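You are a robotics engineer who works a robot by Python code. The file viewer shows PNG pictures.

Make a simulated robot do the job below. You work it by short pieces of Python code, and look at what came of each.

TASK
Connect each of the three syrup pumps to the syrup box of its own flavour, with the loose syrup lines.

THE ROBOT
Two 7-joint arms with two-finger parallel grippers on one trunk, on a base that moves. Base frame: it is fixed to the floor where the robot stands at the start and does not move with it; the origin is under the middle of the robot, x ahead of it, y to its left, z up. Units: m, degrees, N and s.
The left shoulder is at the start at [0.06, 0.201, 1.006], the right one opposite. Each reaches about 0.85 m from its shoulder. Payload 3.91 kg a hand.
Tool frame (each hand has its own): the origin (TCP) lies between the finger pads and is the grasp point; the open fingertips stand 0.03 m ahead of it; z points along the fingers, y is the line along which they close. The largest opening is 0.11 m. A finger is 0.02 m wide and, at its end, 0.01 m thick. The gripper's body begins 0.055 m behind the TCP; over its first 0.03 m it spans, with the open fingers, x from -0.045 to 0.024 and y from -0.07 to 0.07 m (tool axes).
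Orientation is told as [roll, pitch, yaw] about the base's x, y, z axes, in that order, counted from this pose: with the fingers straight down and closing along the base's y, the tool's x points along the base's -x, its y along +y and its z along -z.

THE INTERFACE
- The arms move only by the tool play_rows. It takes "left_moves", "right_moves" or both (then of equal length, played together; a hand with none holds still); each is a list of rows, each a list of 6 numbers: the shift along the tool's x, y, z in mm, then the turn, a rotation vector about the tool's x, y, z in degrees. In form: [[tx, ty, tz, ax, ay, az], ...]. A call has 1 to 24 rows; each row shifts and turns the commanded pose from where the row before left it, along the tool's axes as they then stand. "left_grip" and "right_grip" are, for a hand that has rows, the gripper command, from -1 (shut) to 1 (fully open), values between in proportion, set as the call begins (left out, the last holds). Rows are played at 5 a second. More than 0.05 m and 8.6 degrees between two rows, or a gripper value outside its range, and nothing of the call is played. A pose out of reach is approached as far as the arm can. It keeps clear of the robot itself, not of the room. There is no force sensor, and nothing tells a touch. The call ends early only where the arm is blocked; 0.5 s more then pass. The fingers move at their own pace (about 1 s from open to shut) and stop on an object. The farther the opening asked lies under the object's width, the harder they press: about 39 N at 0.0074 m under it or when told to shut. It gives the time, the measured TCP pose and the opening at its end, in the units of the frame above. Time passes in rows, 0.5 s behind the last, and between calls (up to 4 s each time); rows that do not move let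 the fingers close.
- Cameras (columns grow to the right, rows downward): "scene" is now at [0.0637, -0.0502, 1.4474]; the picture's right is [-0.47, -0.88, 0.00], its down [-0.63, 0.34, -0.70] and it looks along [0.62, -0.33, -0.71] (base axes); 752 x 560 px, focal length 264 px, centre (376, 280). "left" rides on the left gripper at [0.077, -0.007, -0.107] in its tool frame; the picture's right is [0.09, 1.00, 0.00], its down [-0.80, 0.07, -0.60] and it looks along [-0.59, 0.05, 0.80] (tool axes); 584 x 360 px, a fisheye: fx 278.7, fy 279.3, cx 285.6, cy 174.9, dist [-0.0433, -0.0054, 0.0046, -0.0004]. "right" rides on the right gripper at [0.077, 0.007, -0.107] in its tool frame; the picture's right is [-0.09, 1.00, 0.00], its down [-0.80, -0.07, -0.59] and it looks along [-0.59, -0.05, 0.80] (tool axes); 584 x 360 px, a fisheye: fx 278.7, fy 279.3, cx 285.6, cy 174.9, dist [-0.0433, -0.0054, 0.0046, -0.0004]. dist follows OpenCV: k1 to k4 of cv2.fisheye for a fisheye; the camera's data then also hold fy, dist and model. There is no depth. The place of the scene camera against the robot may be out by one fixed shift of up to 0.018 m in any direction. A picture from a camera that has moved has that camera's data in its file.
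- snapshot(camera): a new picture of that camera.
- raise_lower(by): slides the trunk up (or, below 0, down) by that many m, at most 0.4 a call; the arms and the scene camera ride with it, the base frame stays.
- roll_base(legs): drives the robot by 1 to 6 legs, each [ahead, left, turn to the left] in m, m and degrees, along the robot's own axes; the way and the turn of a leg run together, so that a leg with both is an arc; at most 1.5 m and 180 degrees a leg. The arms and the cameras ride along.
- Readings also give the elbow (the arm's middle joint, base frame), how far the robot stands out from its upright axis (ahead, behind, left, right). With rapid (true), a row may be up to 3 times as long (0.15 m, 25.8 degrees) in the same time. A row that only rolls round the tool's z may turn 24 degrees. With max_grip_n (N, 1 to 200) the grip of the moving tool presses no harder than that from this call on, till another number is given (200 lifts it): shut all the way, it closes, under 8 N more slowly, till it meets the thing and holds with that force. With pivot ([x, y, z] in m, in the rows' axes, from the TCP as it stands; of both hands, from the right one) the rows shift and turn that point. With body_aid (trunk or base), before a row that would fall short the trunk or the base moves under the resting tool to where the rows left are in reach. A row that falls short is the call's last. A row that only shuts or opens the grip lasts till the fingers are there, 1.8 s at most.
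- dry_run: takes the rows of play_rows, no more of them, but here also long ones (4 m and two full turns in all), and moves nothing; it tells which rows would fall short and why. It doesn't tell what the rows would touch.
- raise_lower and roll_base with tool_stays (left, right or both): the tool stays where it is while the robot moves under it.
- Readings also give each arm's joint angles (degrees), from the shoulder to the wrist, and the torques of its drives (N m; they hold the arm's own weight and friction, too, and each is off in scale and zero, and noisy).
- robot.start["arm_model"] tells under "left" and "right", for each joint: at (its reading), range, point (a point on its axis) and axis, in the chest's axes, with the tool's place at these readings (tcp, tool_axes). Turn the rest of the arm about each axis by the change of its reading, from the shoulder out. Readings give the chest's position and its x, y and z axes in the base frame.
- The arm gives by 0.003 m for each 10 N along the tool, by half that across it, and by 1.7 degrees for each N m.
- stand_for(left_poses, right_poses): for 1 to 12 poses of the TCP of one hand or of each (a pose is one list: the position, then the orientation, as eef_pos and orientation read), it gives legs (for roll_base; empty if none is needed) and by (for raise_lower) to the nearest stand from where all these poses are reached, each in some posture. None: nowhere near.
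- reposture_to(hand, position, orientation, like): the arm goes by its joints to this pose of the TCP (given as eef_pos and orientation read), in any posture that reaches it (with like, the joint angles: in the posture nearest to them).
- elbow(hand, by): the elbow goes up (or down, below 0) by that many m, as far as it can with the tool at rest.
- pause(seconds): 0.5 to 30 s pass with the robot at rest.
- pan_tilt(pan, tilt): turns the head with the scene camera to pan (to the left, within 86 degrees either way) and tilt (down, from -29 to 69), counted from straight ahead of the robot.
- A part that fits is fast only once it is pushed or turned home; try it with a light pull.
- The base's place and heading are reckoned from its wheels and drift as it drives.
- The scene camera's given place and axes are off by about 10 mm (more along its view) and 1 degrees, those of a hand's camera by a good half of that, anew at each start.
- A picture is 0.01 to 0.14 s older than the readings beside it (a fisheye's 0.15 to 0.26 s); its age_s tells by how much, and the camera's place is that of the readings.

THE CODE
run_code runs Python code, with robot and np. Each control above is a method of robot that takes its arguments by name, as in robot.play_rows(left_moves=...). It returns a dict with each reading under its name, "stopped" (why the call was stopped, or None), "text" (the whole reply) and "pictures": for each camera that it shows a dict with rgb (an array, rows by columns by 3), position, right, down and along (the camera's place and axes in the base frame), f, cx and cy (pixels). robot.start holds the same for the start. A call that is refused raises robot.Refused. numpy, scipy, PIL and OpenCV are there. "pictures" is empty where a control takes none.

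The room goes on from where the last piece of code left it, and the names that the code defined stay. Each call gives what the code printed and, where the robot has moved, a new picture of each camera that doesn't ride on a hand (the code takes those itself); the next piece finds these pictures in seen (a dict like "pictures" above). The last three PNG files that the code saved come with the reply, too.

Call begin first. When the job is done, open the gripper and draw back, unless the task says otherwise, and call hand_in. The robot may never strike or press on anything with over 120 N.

Request:
begin()

```text
The code runs in /workdir/runs/start0.
time: 0.0
left_eef_pos: [0.3762, 0.0372, 1.2441]
left_orientation: [0.0, 0.1, 0.1]
left_grip_width: 0.1098
left_joint angles: [-46.5, 22.6, -3.9, 58.4, -14.2, 112.2, 38.9]
left_joint torques: [-2.62, -7.54, 0.99, -5.98, -0.07, -0.05, 0.11]
left_elbow: [0.1479, 0.2208, 1.3308]
right_eef_pos: [0.3078, -0.3208, 1.244]
right_orientation: [0.0, 0.1, 0.0]
right_grip_width: 0.1098
right_joint angles: [10.4, -6.6, 16.2, 73.3, -19.8, 113.7, -2.3]
right_joint torques: [-1.21, -4.77, 2.04, -5.97, -0.03, 0.02, -0.02]
right_elbow: [0.0222, -0.3103, 1.324]
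trunk travel left (down, up): [-0.45, 0.14]
robot x, y, heading: [0.0009, 0.0022, 0.1]
stands out: [0.428, 0.287, 0.299, 0.392]
chest position: [0.0017, -0.001, 1.0057]
chest axes: [[1.0, 0.0, -0.0011], [0.0, 1.0, 0.0006], [0.0011, -0.0006, 1.0]]
head pan, tilt: [-28.2, 45.2]
at 0 s; pictures: scene
```

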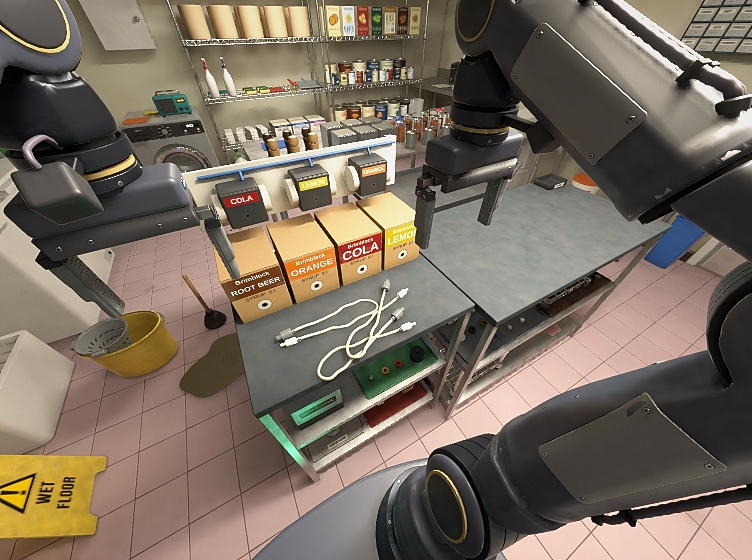

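```python
from PIL import Image
import cv2, json
print(robot.start.keys())
print(robot.start['arm_model'])
def sv(p,name,scale=1,crop=None):
    im=Image.fromarray(p['rgb'] if isinstance(p,dict) else p)
    if crop: im=im.crop(crop)
    if scale!=1: im=im.resize((int(im.width*scale),int(im.height*scale)),Image.LANCZOS)
    im.save(name)
s=robot.start['pictures']['scene']
print({k:v for k,v in s.items() if k!='rgb'})
sv(s,'a.png',4,(180,130,460,400))
L=robot.snapshot(camera='left');R=robot.snapshot(camera='right')
print(L.keys())
sv(L['pictures']['left'],'l.png',2);sv(R['pictures']['right'],'r.png',2)
print({k:v for k,v in L['pictures']['left'].items() if k!='rgb'})
```

```text
dict_keys(['stopped', 'text', 'time', 'left_eef_pos', 'left_orientation', 'left_grip_width', 'left_joint angles', 'left_joint torques', 'left_elbow', 'right_eef_pos', 'right_orientation', 'right_grip_width', 'right_joint angles', 'right_joint torques', 'right_elbow', 'trunk travel left (down, up)', 'robot x, y, heading', 'stands out', 'chest position', 'chest axes', 'head pan, tilt', 'pictures', 'arm_model'])
{'left': {'at': [-46.51, 22.64, -3.86, 58.42, -14.17, 112.24, 38.92], 'range': [[-129.0, 129.0], [-84.0, 118.0], [-147.0, 147.0], [2.0, 152.0], [-164.0, 164.0], [-115.0, 115.0], [-172.0, 172.0]], 'point': [[0.0591, 0.1468, -0.151], [0.0589, 0.202, 0.0002], [0.0857, 0.2076, 0.0978], [0.1481, 0.2205, 0.3257], [0.22, 0.1625, 0.3636], [0.3727, 0.0392, 0.4441], [0.3727, 0.0392, 0.3741]], 'axis': [[-0.001, 0.3435, 0.9392], [0.7258, 0.6463, -0.2356], [-0.2639, -0.0547, -0.963], [0.6814, 0.696, -0.2263], [-0.7198, 0.5812, -0.3797], [0.6282, 0.7781, 0.0002], [-0.0011, 0.0006, 1.0]], 'slides': [False, False, False, False, False, False, False], 'tcp': [0.3729, 0.0391, 0.2391], 'tool_axes': [[-1.0, 0.0,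 -0.0011], [0.0, 1.0, -0.0006], [0.0011, -0.0006, -1.0]]}, 'right': {'at': [10.45, -6.62, 16.23, 73.34, -19.84, 113.75, -2.29], 'range': [[-129.0, 129.0], [-84.0, 118.0], [-147.0, 147.0], [2.0, 152.0], [-164.0, 164.0], [-115.0, 115.0], [-172.0, 172.0]], 'point': [[0.0591, -0.1457, -0.1508], [0.0589, -0.2008, 0.0004], [0.0473, -0.2333, 0.0958], [0.0203, -0.3091, 0.3183], [0.1115, -0.3127, 0.3586], [0.3055, -0.3204, 0.4442], [0.3056, -0.3204, 0.3742]], 'axis': [[0.001, 0.3423, -0.9396], [0.181, 0.924, 0.3368], [-0.1143, -0.3204, 0.9404], [-0.0993, 0.9455, 0.3101], [0.9142, -0.0364, 0.4037], [0.04, 0.9992, -0.0004], [0.0011, -0.0004, -1.0]], 'slides': [False, False, False, False, False, False, False], 'tcp': [0.3057, -0.3205, 0.2392], 'tool_axes': [[-1.0, -0.0001, -0.0011], [-0.0001, 1.0, -0.0004], [0.0011, -0.0004, -1.0]]}}
{'position': array([ 0.0637, -0.0502,  1.4474]), 'right': array([-0.4724, -0.8814,  0.    ]), 'down': array([-0.6264,  0.3358, -0.7034]), 'along': array([ 0.62  , -0.3323, -0.7107]), 'f': 264.2, 'cx': 376.0, 'cy': 280.0, 'age_s': 0.11}
dict_keys(['stopped', 'text', 'taken', 'pictures'])
{'position': array([0.2978, 0.0311, 1.3517]), 'right': array([-8.680e-02,  9.962e-01, -3.000e-04]), 'down': array([0.801 , 0.07  , 0.5945]), 'along': array([ 0.5923,  0.0513, -0.8041]), 'f': 278.7, 'cx': 285.6, 'cy': 174.9, 'fy': 279.3, 'dist': array([-0.0433, -0.0054,  0.0046, -0.0004]), 'model': 'fisheye', 'age_s': 0.175}
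at 0 s; pictures: a.png, l.png, r.png
```

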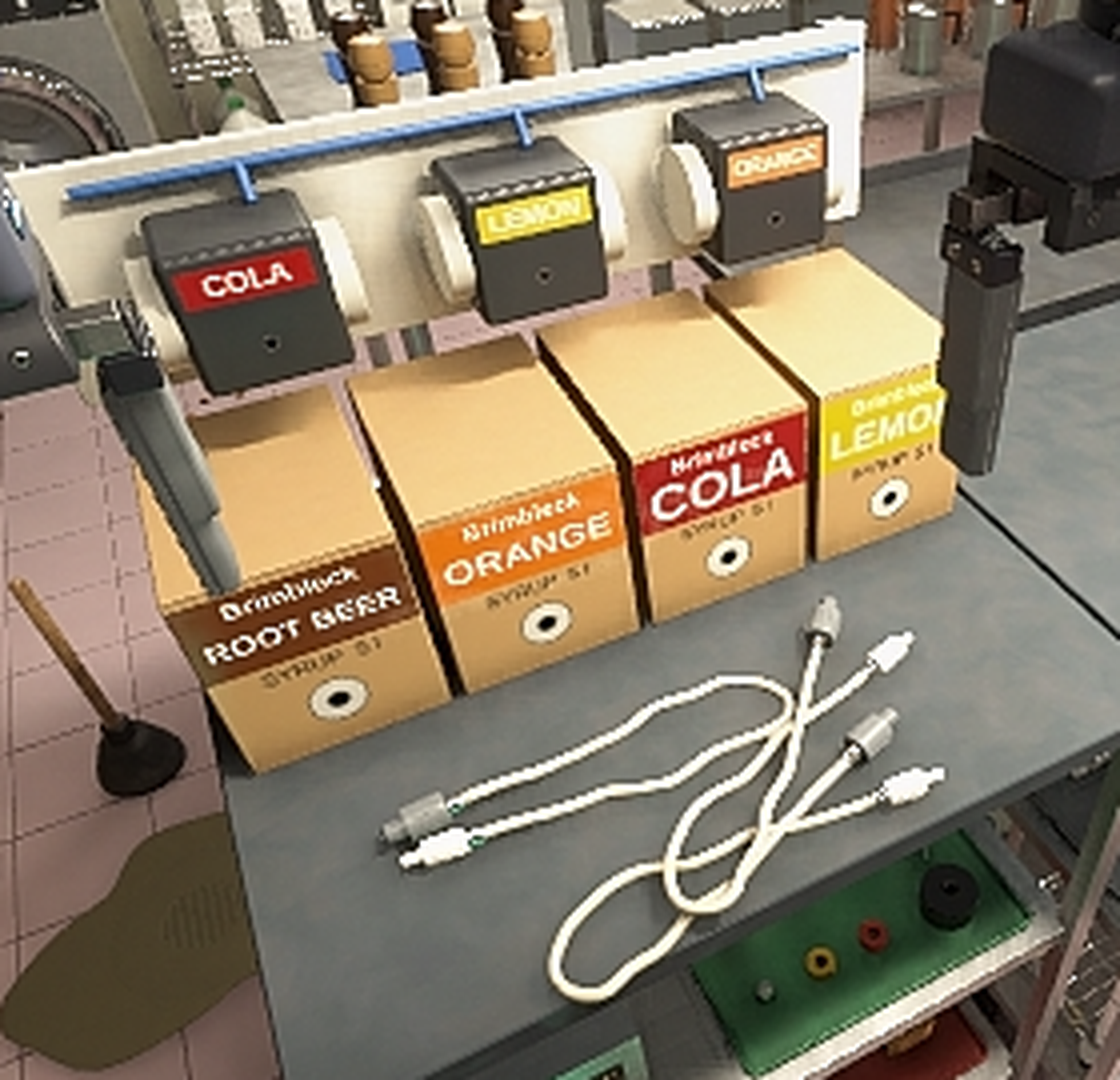

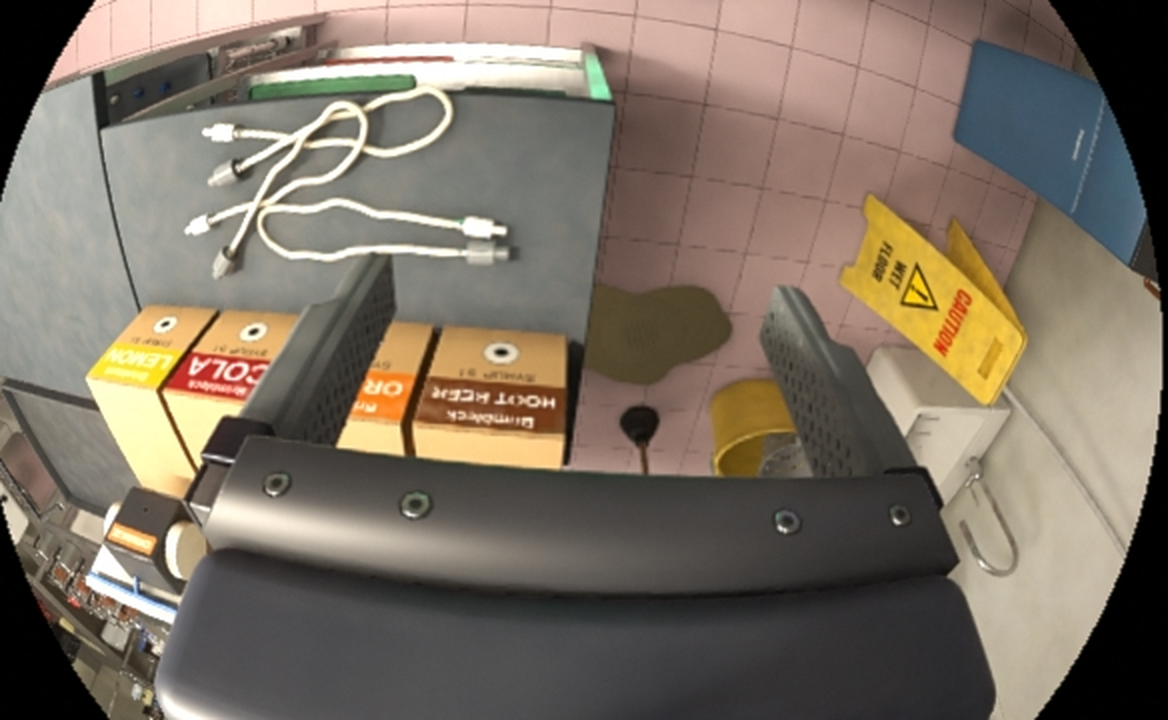

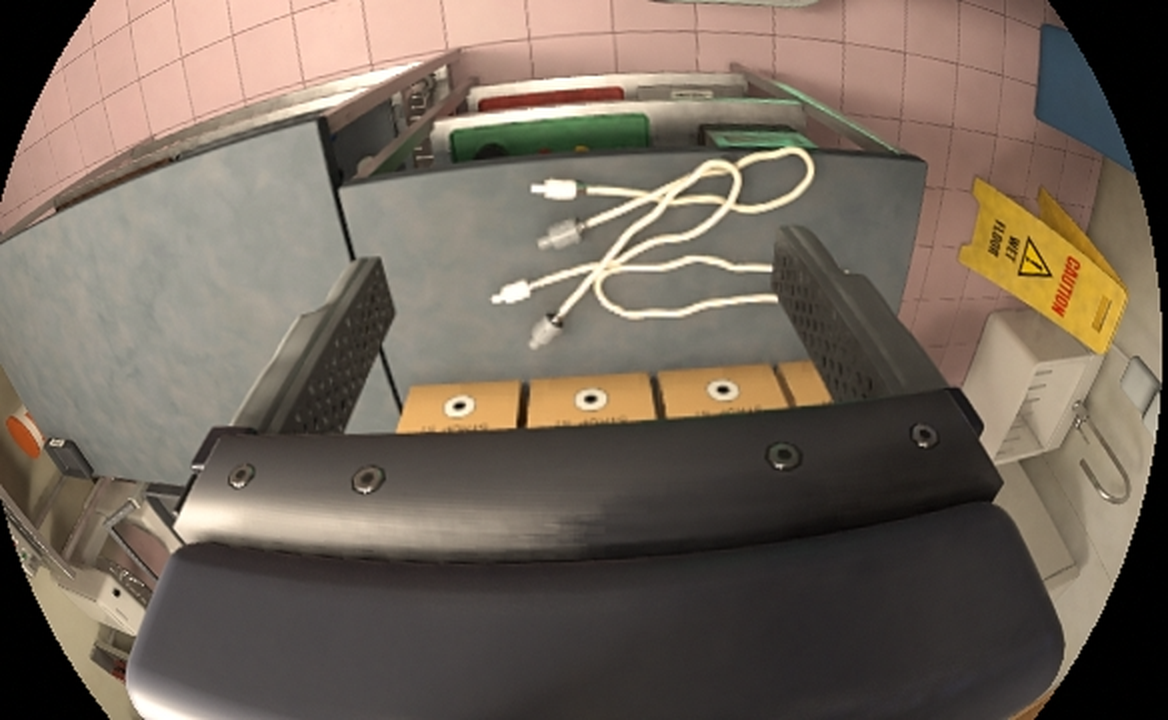

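```python
from scipy.spatial.transform import Rotation as Rot
np.set_printoptions(precision=4,suppress=True,linewidth=150)
def ray(p,u,v):
    if p.get('model')=='fisheye':
        K=np.array([[p['f'],0,p['cx']],[0,p['fy'],p['cy']],[0,0,1.]])
        xd=np.array([(u-p['cx'])/p['f'],(v-p['cy'])/p['fy']])
        thd=np.linalg.norm(xd); th=thd; k=p['dist']
        for _ in range(20):
            th=thd/(1+k[0]*th**2+k[1]*th**4+k[2]*th**6+k[3]*th**8)
        xy=xd/max(thd,1e-9)*np.sin(th); z=np.cos(th)
        d=xy[0]*p['right']+xy[1]*p['down']+z*p['along']
    else:
        d=(u-p['cx'])/p['f']*p['right']+(v-p['cy'])/p['f']*p['down']+p['along']
    return np.array(p['position']),d/np.linalg.norm(d)
def proj(p,X):
    X=np.atleast_2d(np.array(X,float))-p['position']
    c=np.stack([X@p['right'],X@p['down'],X@p['along']],1)
    if p.get('model')=='fisheye':
        r=np.hypot(c[:,0],c[:,1]); th=np.arctan2(r,c[:,2]); k=p['dist']
        thd=th*(1+k[0]*th**2+k[1]*th**4+k[2]*th**6+k[3]*th**8)
        s=thd/np.maximum(r,1e-9)
        o=np.stack([p['cx']+p['f']*c[:,0]*s,p['cy']+p['fy']*c[:,1]*s],1)
    else:
        o=np.stack([p['cx']+p['f']*c[:,0]/c[:,2],p['cy']+p['f']*c[:,1]/c[:,2]],1)
    return o[0] if len(o)==1 else o
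def tri(obs):
    A=np.zeros((3,3));b=np.zeros(3)
    for p,u,v in obs:
        o,d=ray(p,u,v);M=np.eye(3)-np.outer(d,d);A+=M;b+=M@o
    X=np.linalg.solve(A,b)
    return X,[np.round(proj(p,X)-[u,v],1) for p,u,v in obs]
def onplane(p,u,v,val,ax=2):
    o,d=ray(p,u,v);return o+d*(val-o[ax])/d[ax]
Lp=L['pictures']['left'];Rp=R['pictures']['right']
def sc(x,y): return (s,180+x/4-.5,130+y/4-.5)
def l2(x,y): return (Lp,x/2-.5,y/2-.5)
def r2(x,y): return (Rp,x/2-.5,y/2-.5)
print('lemon',tri([sc(889,498),l2(166,325),r2(459,406)]))
print('cola',tri([sc(729,557),l2(254,331),r2(591,399)]))
print('orange',tri([sc(547,623),r2(723,390)]))
print('rb',tri([sc(339,698),l2(501,352)]))
print('pump orange',tri([sc(775,218),l2(147,510)]))
print('white1',tri([sc(908,786),l2(222,133),r2(560,189)]))
print('grey1',tri([sc(870,735),l2(228,172),r2(565,235)]))
print('white2',tri([sc(888,655),l2(200,225),r2(515,292)]))
print('grey2',tri([sc(823,622),l2(226,261),r2(546,331)]))
print('white3',tri([sc(443,847),l2(479,227)]))
print('grey3',tri([sc(422,816),l2(482,252)]))
print('table corner',tri([(s,254,416),l2(614,102),r2(925,160)]))
print('table corner',tri([(s,475,305),l2(103,130),r2(340,186)]))
```

```text
lemon (array([ 0.674 , -0.4915,  0.8419]), [array([ 2.1, -2.9]), array([ 2.2, -1. ]), array([ 1.7, -1.5])])
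cola (array([ 0.6712, -0.3285,  0.8448]), [array([ 2. , -3.5]), array([ 2.8, -1.1]), array([ 1.3, -2.2])])
orange (array([ 0.7022, -0.1611,  0.8095]), [array([-1. , -1.8]), array([-0.6, -2.6])])
rb (array([ 0.6536, -0.0054,  0.8629]), [array([ 2.1, -4.5]), array([ 4.7, -4.4])])
pump orange (array([ 0.7487, -0.4071,  1.0874]), [array([-0.2, -1.8]), array([ 0.5, -2.1])])
white1 (array([ 0.421 , -0.3449,  0.8121]), [array([ 0.7, -3.5]), array([ 2.9, -2.4]), array([-0.2, -1.2])])
grey1 (array([ 0.4714, -0.3438,  0.8135]), [array([ 0.8, -2.9]), array([ 2.4, -1.3]), array([ 0.2, -1.7])])
white2 (array([ 0.5392, -0.4055,  0.8081]), [array([ 1.5, -3.4]), array([ 2.7, -1.8]), array([ 0.8, -1.5])])
grey2 (array([ 0.5935, -0.3758,  0.8089]), [array([ 1.6, -2.7]), array([ 2.2, -0.5]), array([ 1. , -1.9])])
white3 (array([ 0.5353, -0.0371,  0.8058]), [array([ 2.5, -4.3]), array([ 5.1, -3.6])])
grey3 (array([ 0.5574, -0.0314,  0.8199]), [array([ 2.5, -4.4]), array([ 5.2, -3.8])])
table corner (array([0.3949, 0.0939, 0.7844]), [array([ 2.8, -6.8]), array([ 6., -2.]), array([-1. , -2.4])])
table corner (array([ 0.3946, -0.5921,  0.787 ]), [array([ 0.4, -1.7]), array([ 1.4, -1.7]), array([-0. ,  0.2])])
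at 0 s; pictures: none, as the robot has not moved
```

```python
r=robot.roll_base(legs=[[0,-0.23,0]])
print(r['text'])
r=robot.pan_tilt(pan=0,tilt=45)
print(r['text'])
```

```text
time: 2.1
left_eef_pos: [0.3751, -0.1941, 1.2445]
left_orientation: [0.1, 0.1, 0.2]
left_grip_width: 0.1098
left_joint angles: [-46.5, 22.7, -3.8, 58.4, -14.2, 112.3, 39.0]
left_joint torques: [-2.69, -7.54, 0.97, -6.02, -0.1, -0.02, 0.13]
left_elbow: [0.1521, -0.0099, 1.3329]
right_eef_pos: [0.31, -0.5532, 1.2436]
right_orientation: [0.1, 0.1, 0.1]
right_grip_width: 0.1098
right_joint angles: [10.5, -6.6, 16.2, 73.3, -19.8, 113.8, -2.4]
right_joint torques: [-1.4, -5.09, 1.82, -6.2, 0.01, 0.04, 0.0]
right_elbow: [0.0229, -0.5429, 1.3225]
trunk travel left (down, up): [-0.45, 0.14]
robot x, y, heading: [-0.0039, -0.2306, -0.2]
stands out: [0.428, 0.287, 0.298, 0.393]
chest position: [0.0024, -0.2321, 1.0053]
chest axes: [[1.0, 0.0014, -0.0011], [-0.0014, 1.0, 0.0009], [0.0011, -0.0009, 1.0]]
head pan, tilt: [-28.2, 45.2]
time: 3.4
left_eef_pos: [0.3761, -0.1931, 1.2441]
left_orientation: [0.1, 0.1, 0.2]
left_grip_width: 0.1098
left_joint angles: [-46.5, 22.7, -3.8, 58.4, -14.2, 112.3, 38.9]
left_joint torques: [-2.62, -7.53, 1.01, -5.99, -0.07, -0.06, 0.12]
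left_elbow: [0.1503, -0.0112, 1.3291]
right_eef_pos: [0.3089, -0.5528, 1.2428]
right_orientation: [0.1, 0.1, 0.1]
right_grip_width: 0.1098
right_joint angles: [10.5, -6.6, 16.2, 73.3, -19.8, 113.8, -2.4]
right_joint torques: [-1.33, -4.77, 2.05, -6.16, -0.04, 0.01, -0.01]
right_elbow: [0.0229, -0.5429, 1.3225]
trunk travel left (down, up): [-0.45, 0.14]
robot x, y, heading: [-0.0039, -0.2304, -0.2]
stands out: [0.428, 0.287, 0.299, 0.392]
chest position: [0.0023, -0.2316, 1.0053]
chest axes: [[1.0, 0.0015, -0.0011], [-0.0015, 1.0, 0.0006], [0.0011, -0.0006, 1.0]]
head pan, tilt: [0.0, 45.1]
at 3 s; pictures: scene
```

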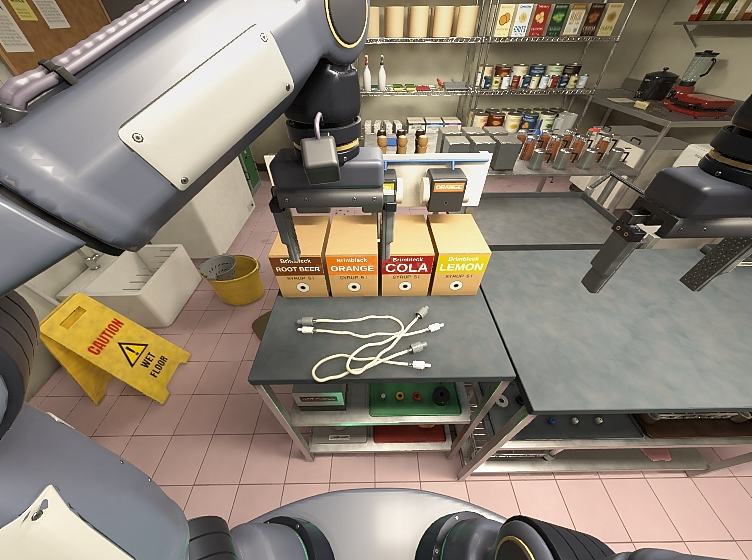

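```python
R0=np.diag([-1.,1,-1])
def o2R(o): return Rot.from_euler('xyz',o,degrees=True).as_matrix()@R0
def R2o(Rm): return Rot.from_matrix(Rm@R0.T).as_euler('xyz',degrees=True)
ST={}
def upd(r):
    for k,v in r.items():
        if k not in('pictures',): ST[k]=v
    return r
upd(r)
def pose(h): return np.array(ST[h+'_eef_pos'],float),o2R(ST[h+'_orientation'])
def mkrows(p0,Ra,p1,Rb,step=0.03,ang=7.,n=None):
    rv=Rot.from_matrix(Ra.T@Rb).as_rotvec()
    if n is None: n=int(max(1,np.ceil(np.linalg.norm(p1-p0)/step),np.ceil(np.degrees(np.linalg.norm(rv))/ang)))
    rows=[];Rc=Ra.copy();dR=Rot.from_rotvec(rv/n).as_matrix()
    for i in range(n):
        t=Rc.T@((p1-p0)/n)*1000
        rows.append([float(x) for x in np.r_[t,np.degrees(rv/n)]]);Rc=Rc@dR
    return rows
def brief(h):
    print(h,'pos',np.array(ST[h+'_eef_pos']),'ori',ST[h+'_orientation'],'w',ST[h+'_grip_width'],'j',ST[h+'_joint angles'],'elb',ST[h+'_elbow'],'stop',ST.get('stopped'),'chest z',ST['chest position'][2])
def play(h,rows,grip=None,**kw):
    for i in range(0,len(rows),24):
        a={h+'_moves':rows[i:i+24]}
        if grip is not None: a[h+'_grip']=grip
        r=upd(robot.play_rows(**a,**kw))
        if r['stopped']:
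            print('STOPPED',r['stopped']);print(r['text']);return r
    return r
def toR(o): return o if np.ndim(o)==2 else o2R(o)
def move(h,p,o=None,step=0.03,ang=7.,grip=None,quiet=False,**kw):
    p0,Ra=pose(h);Rb=Ra if o is None else toR(o)
    r=play(h,mkrows(p0,Ra,np.array(p,float),Rb,step,ang),grip,**kw)
    if not quiet: brief(h)
    return r
def rel(h,d,step=0.02,grip=None,quiet=False,**kw):
    p0,Ra=pose(h)
    r=play(h,mkrows(p0,Ra,p0+np.array(d,float),Ra,step),grip,**kw)
    if not quiet: brief(h)
    return r
def dry(h,*wps):
    p0,Ra=pose(h);rows=[]
    for p,o in wps:
        Rb=toR(o);p=np.array(p,float)
        rows+=mkrows(p0,Ra,p,Rb,n=max(1,min(4,24//len(wps))));p0,Ra=p,Rb
    r=robot.dry_run(**{h+'_moves':rows});print(r['text']);return r
PICS=[]
def snap(c):
    p=robot.snapshot(camera=c)['pictures'][c]
    if c!='scene': p['tcp'],p['R']=pose(c)
    p['cam']=c;p['id']=len(PICS);PICS.append(p);return p
dry('right',([0.45,-0.40,1.05],[0,-10,0]))
dry('left',([0.45,-0.05,1.05],[0,-10,0]))
```

```text
every row is in reach
every row is in reach
at 3 s; pictures: scene
```

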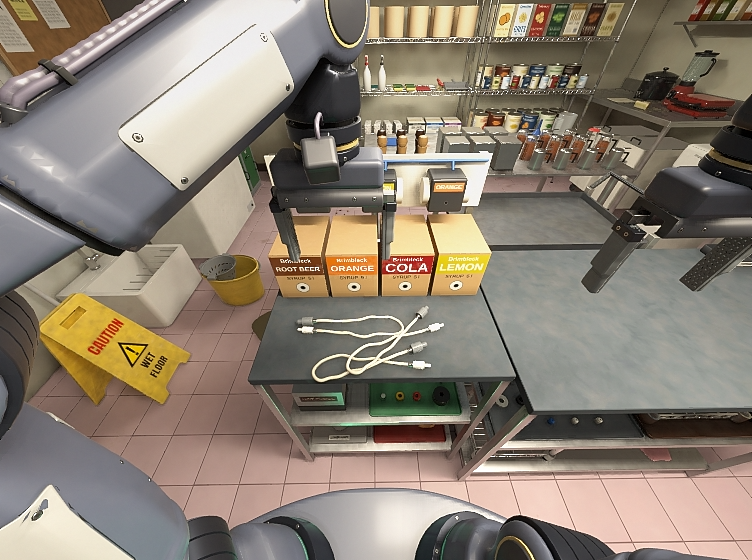

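```python
move('left',[0.50,-0.05,1.02],[0,0,0])
move('right',[0.50,-0.34,1.02],[0,0,0])
robot.pause(seconds=0.5)
a=snap('left');b=snap('right')
sv(np.ascontiguousarray(a['rgb'][::-1,::-1]),'l.png',2);sv(np.ascontiguousarray(b['rgb'][::-1,::-1]),'r.png',2)
```

```text
left pos [ 0.4986 -0.0511  1.0212] ori [0.1, 0.1, 0.2] w 0.1098 j [-20.3, 27.4, -11.4, 81.9, -15.0, 75.3, 14.3] elb [0.2054, 0.0238, 1.305] stop None chest z 1.0065
right pos [ 0.5005 -0.3397  1.0214] ori [0.0, 0.1, 0.1] w 0.1098 j [-6.1, 32.5, 21.7, 80.1, -30.0, 80.2, 33.6] elb [0.2408, -0.5135, 1.2799] stop None chest z 1.0056
at 10 s; pictures: scene, l.png, r.png
```

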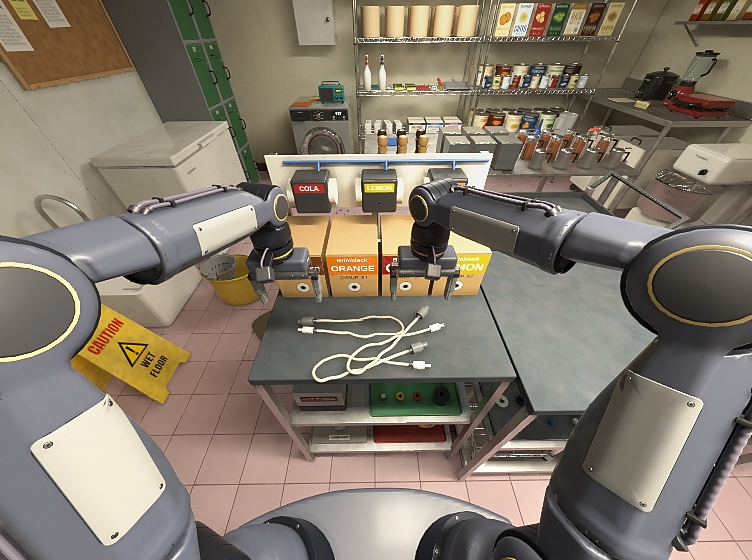

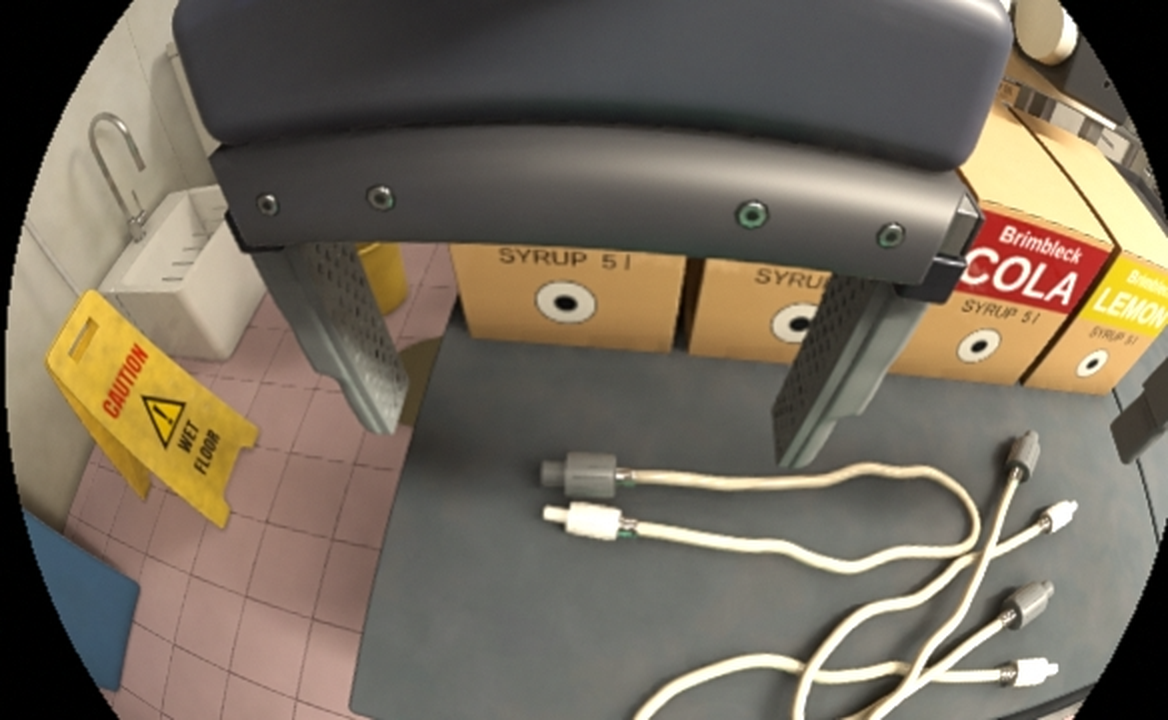

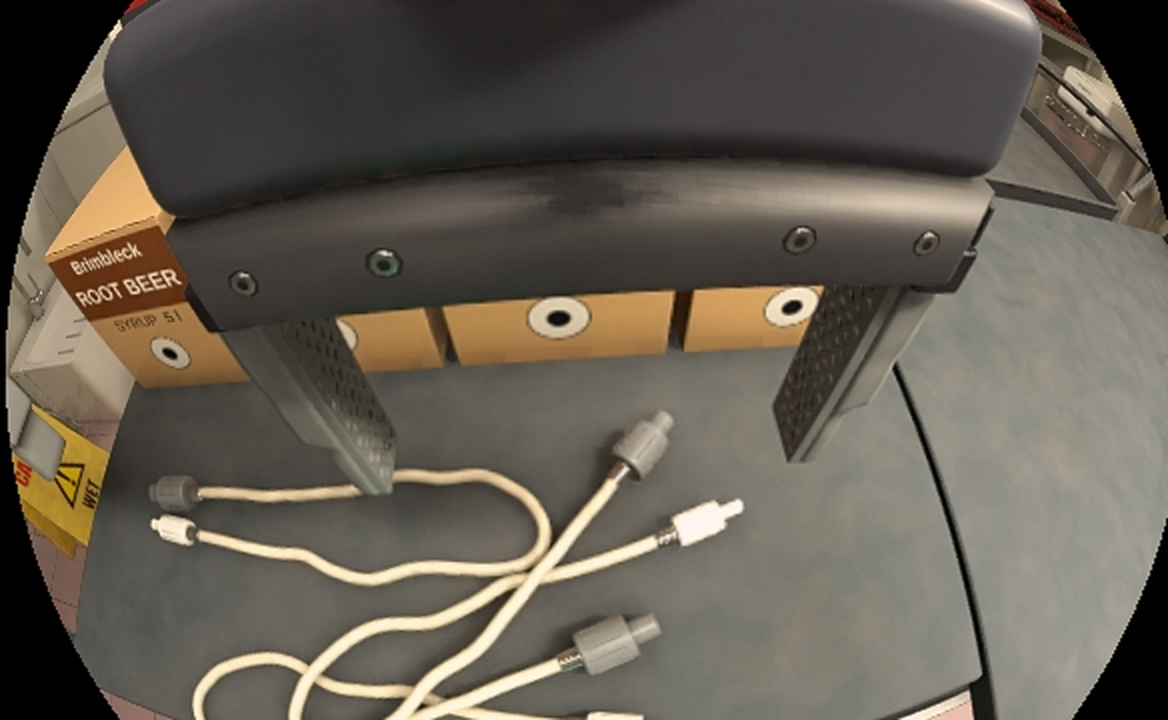

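```python
move('left',[0.42,0.14,1.08],[0,0,0])
def flip(p): return np.ascontiguousarray(p['rgb'][::-1,::-1])
def sheet(ps,name,cols=2,scale=1):
    ims=[flip(p) if p['cam']!='scene' else p['rgb'] for p in ps]
    ims=[cv2.putText(im.copy(),str(p['id']),(5,25),0,0.8,(0,255,0),2) for im,p in zip(ims,ps)]
    while len(ims)%cols: ims.append(np.zeros_like(ims[0]))
    im=np.vstack([np.hstack(ims[i:i+cols]) for i in range(0,len(ims),cols)])
    sv(im,name,scale)
def look(h,p,o):
    r=move(h,p,o,quiet=True)
    upd(robot.pause(seconds=0.6));brief(h)
    return snap(h)
RS=[]
for p,o in [([0.44,-0.30,1.00],[0,-5,0]),([0.52,-0.34,0.95],[0,-25,0]),([0.54,-0.22,0.92],[0,-30,-25]),([0.54,-0.42,0.92],[0,-30,25]),([0.57,-0.33,0.89],[0,-35,0]),([0.52,-0.33,0.95],[25,-30,0])]:
    RS.append(look('right',p,o))
sheet(RS,'r.png')
```

```text
left pos [0.4204 0.1434 1.0801] ori [-0.2, 0.2, -0.5] w 0.1098 j [-5.0, 9.3, -18.1, 83.3, -16.6, 83.6, -12.1] elb [0.1171, 0.0798, 1.3211] stop None chest z 1.0056
right pos [ 0.4409 -0.301   1.0003] ori [-0.2, -5.1, 0.0] w 0.1098 j [-11.3, 26.3, 22.3, 96.8, -31.9, 68.8, 45.7] elb [0.2069, -0.509, 1.3009] stop None chest z 1.0056
right pos [ 0.5188 -0.3403  0.9518] ori [0.1, -24.8, -0.2] w 0.1098 j [-7.7, 28.6, 15.4, 103.4, -53.2, 43.0, 54.2] elb [0.2227, -0.5161, 1.2932] stop None chest z 1.0056
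right pos [ 0.5391 -0.219   0.9208] ori [0.3, -30.2, -25.1] w 0.1098 j [-31.6, 48.7, 5.6, 87.6, -60.2, 56.0, 96.3] elb [0.2751, -0.3819, 1.2605] stop None chest z 1.0062
right pos [ 0.5414 -0.4189  0.9189] ori [0.1, -30.2, 25.1] w 0.1098 j [21.8, 29.0, 28.8, 105.0, -44.9, 27.9, 7.2] elb [0.2144, -0.5909, 1.2632] stop None chest z 1.0055
right pos [ 0.5696 -0.3289  0.8871] ori [-0.4, -34.6, 0.1] w 0.1098 j [-17.5, 39.6, -1.5, 102.7, -75.9, 26.0, 77.7] elb [0.2683, -0.464, 1.2731] stop None chest z 1.0053
right pos [ 0.5191 -0.3301  0.9522] ori [25.0, -30.2, 0.0] w 0.1098 j [21.6, 28.5, 37.5, 108.8, -36.5, 22.8, 27.3] elb [0.2133, -0.5927, 1.2645] stop None chest z 1.0053
at 25 s; pictures: scene, r.png
```

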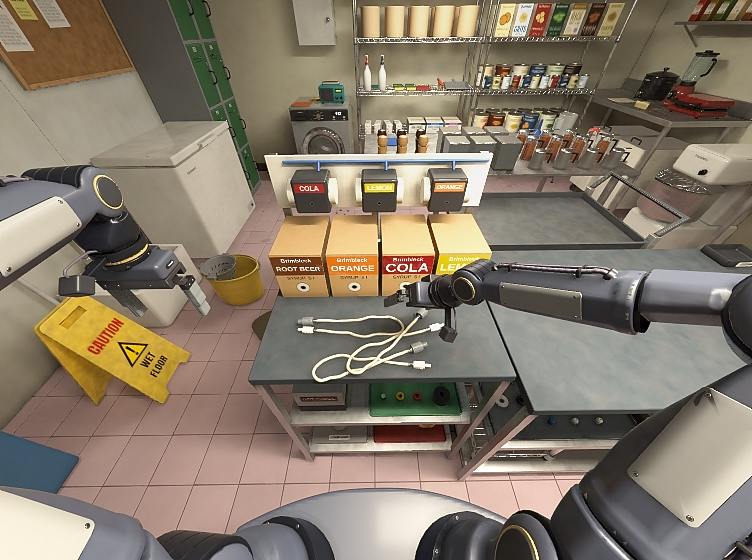

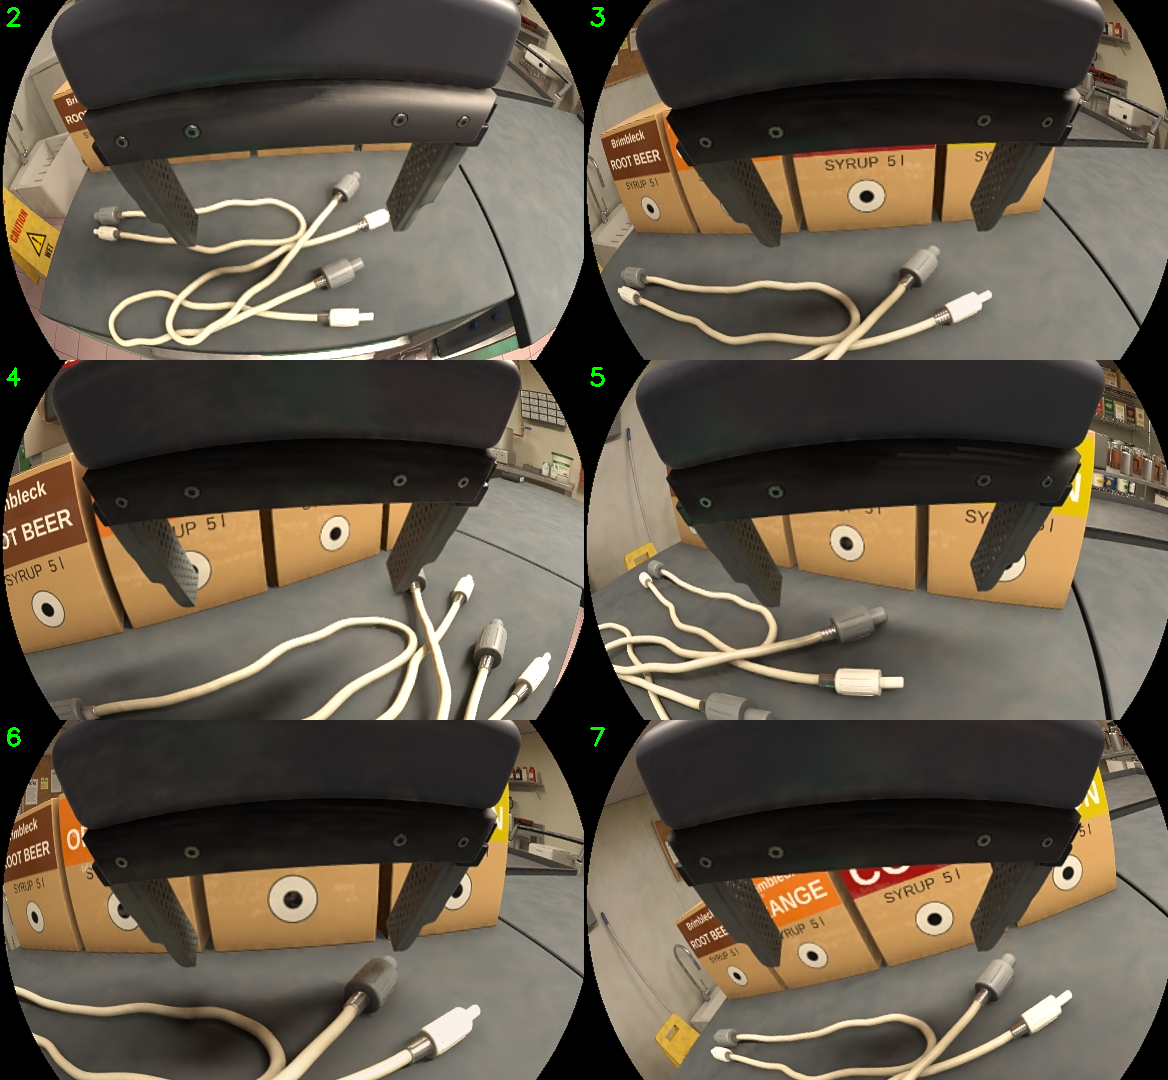

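```python
move('right',[0.52,-0.36,1.10],[0,-35,0])
RP=[]
for p,o in [([0.58,-0.41,1.13],[0,-42,0]),([0.61,-0.33,1.13],[0,-45,-20]),([0.61,-0.30,1.13],[0,-45,20]),([0.63,-0.24,1.12],[0,-45,0]),([0.63,-0.41,1.11],[0,-50,0]),([0.56,-0.48,1.16],[0,-40,25])]:
    RP.append(look('right',p,o))
sheet(RP,'r.png')
```

```text
right pos [ 0.5194 -0.3621  1.0983] ori [0.3, -35.0, 0.1] w 0.1098 j [-0.3, 14.9, 29.3, 96.4, -48.8, 54.4, 44.7] elb [0.1496, -0.5455, 1.3129] stop None chest z 1.0053
right pos [ 0.5807 -0.4089  1.1317] ori [0.0, -41.9, -0.2] w 0.1098 j [5.8, 18.0, 29.8, 87.0, -51.1, 50.3, 37.2] elb [0.1661, -0.5507, 1.3009] stop None chest z 1.0063
right pos [ 0.6117 -0.3308  1.1299] ori [-0.1, -45.3, -20.0] w 0.1098 j [-16.1, 32.4, 21.6, 75.5, -69.8, 67.3, 70.5] elb [0.2346, -0.4824, 1.291] stop None chest z 1.0063
right pos [ 0.6086 -0.2998  1.1302] ori [0.3, -45.1, 19.6] w 0.1098 j [3.5, 29.0, 38.9, 80.4, -51.9, 46.7, 25.4] elb [0.2227, -0.5425, 1.2806] stop None chest z 1.0047
right pos [ 0.6297 -0.2396  1.1195] ori [-0.2, -44.7, 0.5] w 0.1098 j [-17.4, 38.7, 25.9, 70.5, -66.5, 58.5, 55.3] elb [0.2632, -0.4626, 1.2752] stop None chest z 1.0047
right pos [ 0.6311 -0.4109  1.1094] ori [-0.3, -49.9, 0.1] w 0.1098 j [4.8, 23.8, 25.7, 86.5, -63.1, 38.8, 45.4] elb [0.1972, -0.5484, 1.2958] stop None chest z 1.0049
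right pos [ 0.5576 -0.4784  1.1577] ori [-0.1, -40.5, 25.1] w 0.1098 j [35.2, 14.0, 46.4, 80.7, -18.0, 54.1, -18.6] elb [0.1274, -0.5862, 1.2988] stop None chest z 1.0049
at 38 s; pictures: scene, r.png
```

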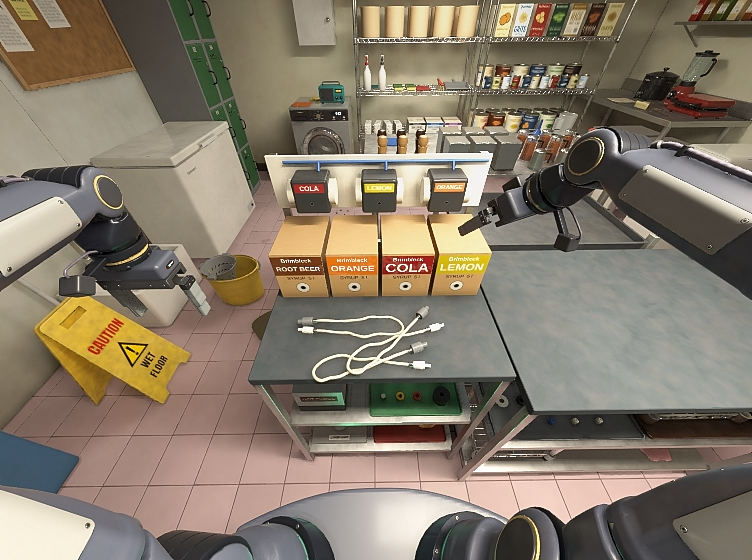

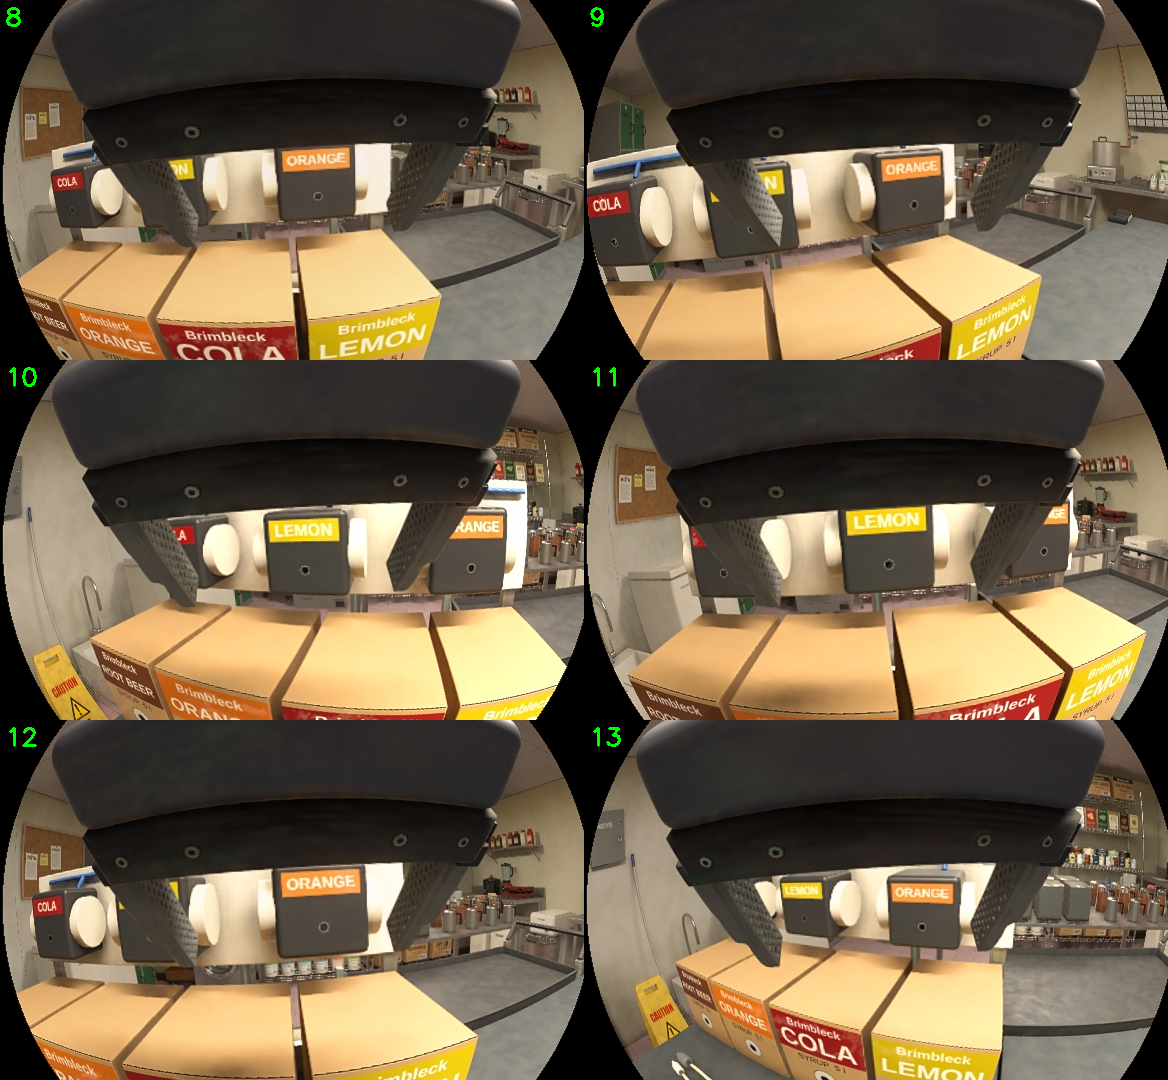

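```python
move('right',[0.42,-0.58,1.08],[0,0,0])
LS=[]
for p,o in [([0.44,-0.16,1.00],[0,-5,0]),([0.52,-0.16,0.95],[0,-25,0]),([0.54,-0.25,0.92],[0,-30,25]),([0.54,-0.08,0.92],[0,-30,-25]),([0.57,-0.16,0.89],[0,-35,0]),([0.52,-0.16,0.95],[-25,-30,0])]:
    LS.append(look('left',p,o))
sheet(LS,'l.png')
move('left',[0.52,-0.12,1.10],[0,-35,0])
LP=[]
for p,o in [([0.58,-0.05,1.13],[0,-42,0]),([0.61,-0.13,1.13],[0,-45,20]),([0.61,-0.16,1.13],[0,-45,-20]),([0.65,-0.23,1.11],[0,-45,0]),([0.65,-0.05,1.10],[0,-50,0]),([0.56,0.02,1.16],[0,-40,-25])]:
    LP.append(look('left',p,o))
sheet(LP,'l2.png')
```

```text
right pos [ 0.4182 -0.5806  1.0819] ori [0.2, 0.2, 0.0] w 0.1098 j [36.0, 9.6, 34.3, 85.2, -25.4, 86.8, -0.5] elb [0.1073, -0.5798, 1.311] stop None chest z 1.0049
left pos [ 0.4415 -0.1621  0.9976] ori [0.1, -5.0, 0.2] w 0.1098 j [-31.3, 25.3, -4.3, 96.8, -20.5, 64.1, 36.6] elb [0.1805, 0.0058, 1.3169] stop None chest z 1.0058
left pos [ 0.5206 -0.1584  0.9512] ori [0.2, -25.2, 0.2] w 0.1098 j [-33.3, 32.0, -12.1, 100.6, -36.5, 37.1, 47.1] elb [0.2108, -0.0225, 1.3081] stop None chest z 1.0058
left pos [ 0.5411 -0.2527  0.9205] ori [-0.2, -30.1, 24.8] w 0.1098 j [-51.2, 52.1, -23.5, 85.8, -34.3, 45.0, 81.4] elb [0.2289, -0.1507, 1.2731] stop None chest z 1.006
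left pos [ 0.5395 -0.0774  0.9233] ori [-0.4, -29.9, -24.5] w 0.1098 j [1.5, 27.9, 8.9, 105.2, -31.3, 23.5, 2.1] elb [0.2216, 0.0787, 1.2867] stop None chest z 1.006
left pos [ 0.5687 -0.1603  0.888 ] ori [0.4, -35.3, -0.7] w 0.1098 j [-42.4, 46.2, -31.0, 101.4, -40.2, 12.7, 55.7] elb [0.2404, -0.1033, 1.281] stop None chest z 1.006
left pos [ 0.5219 -0.1608  0.9488] ori [-25.2, -29.6, 0.1] w 0.1098 j [3.4, 28.0, 19.5, 107.8, -21.8, 18.7, 19.1] elb [0.2176, 0.0852, 1.283] stop None chest z 1.006
left pos [ 0.5206 -0.1219  1.0996] ori [-0.1, -35.0, 0.2] w 0.1098 j [-24.4, 15.7, 3.9, 95.2, -42.7, 51.7, 43.7] elb [0.1409, 0.0449, 1.3254] stop None chest z 1.006
left pos [ 0.577  -0.0486  1.1314] ori [0.0, -42.3, -0.1] w 0.1098 j [-15.3, 15.5, 1.8, 87.9, -39.4, 44.4, 29.6] elb [0.1485, 0.0599, 1.3216] stop None chest z 1.006
left pos [ 0.6127 -0.128   1.129 ] ori [0.1, -45.1, 20.0] w 0.1098 j [-30.7, 31.1, -2.1, 75.4, -57.1, 59.4, 65.8] elb [0.2099, -0.0145, 1.3085] stop None chest z 1.0061
left pos [ 0.6093 -0.1606  1.1319] ori [0.0, -44.8, -19.7] w 0.1098 j [-11.6, 25.7, 15.9, 79.6, -36.2, 41.8, 16.3] elb [0.203, 0.0477, 1.3042] stop None chest z 1.0061
left pos [ 0.6502 -0.2301  1.1096] ori [0.1, -45.1, -0.2] w 0.1098 j [-30.8, 40.9, 1.9, 66.0, -50.9, 50.1, 49.3] elb [0.2543, -0.05, 1.2843] stop None chest z 1.0061
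left pos [ 0.6476 -0.0505  1.0979] ori [-0.5, -50.1, 0.2] w 0.1098 j [-12.4, 25.2, 0.3, 83.9, -48.0, 30.5, 36.5] elb [0.2015, 0.0485, 1.3015] stop None chest z 1.0061
left pos [0.5613 0.0193 1.1612] ori [0.1, -39.9, -24.6] w 0.1098 j [15.3, 12.3, 21.2, 78.6, -9.1, 54.5, -24.4] elb [0.1294, 0.1054, 1.3106] stop None chest z 1.0061
at 69 s; pictures: scene, l.png, l2.png
```

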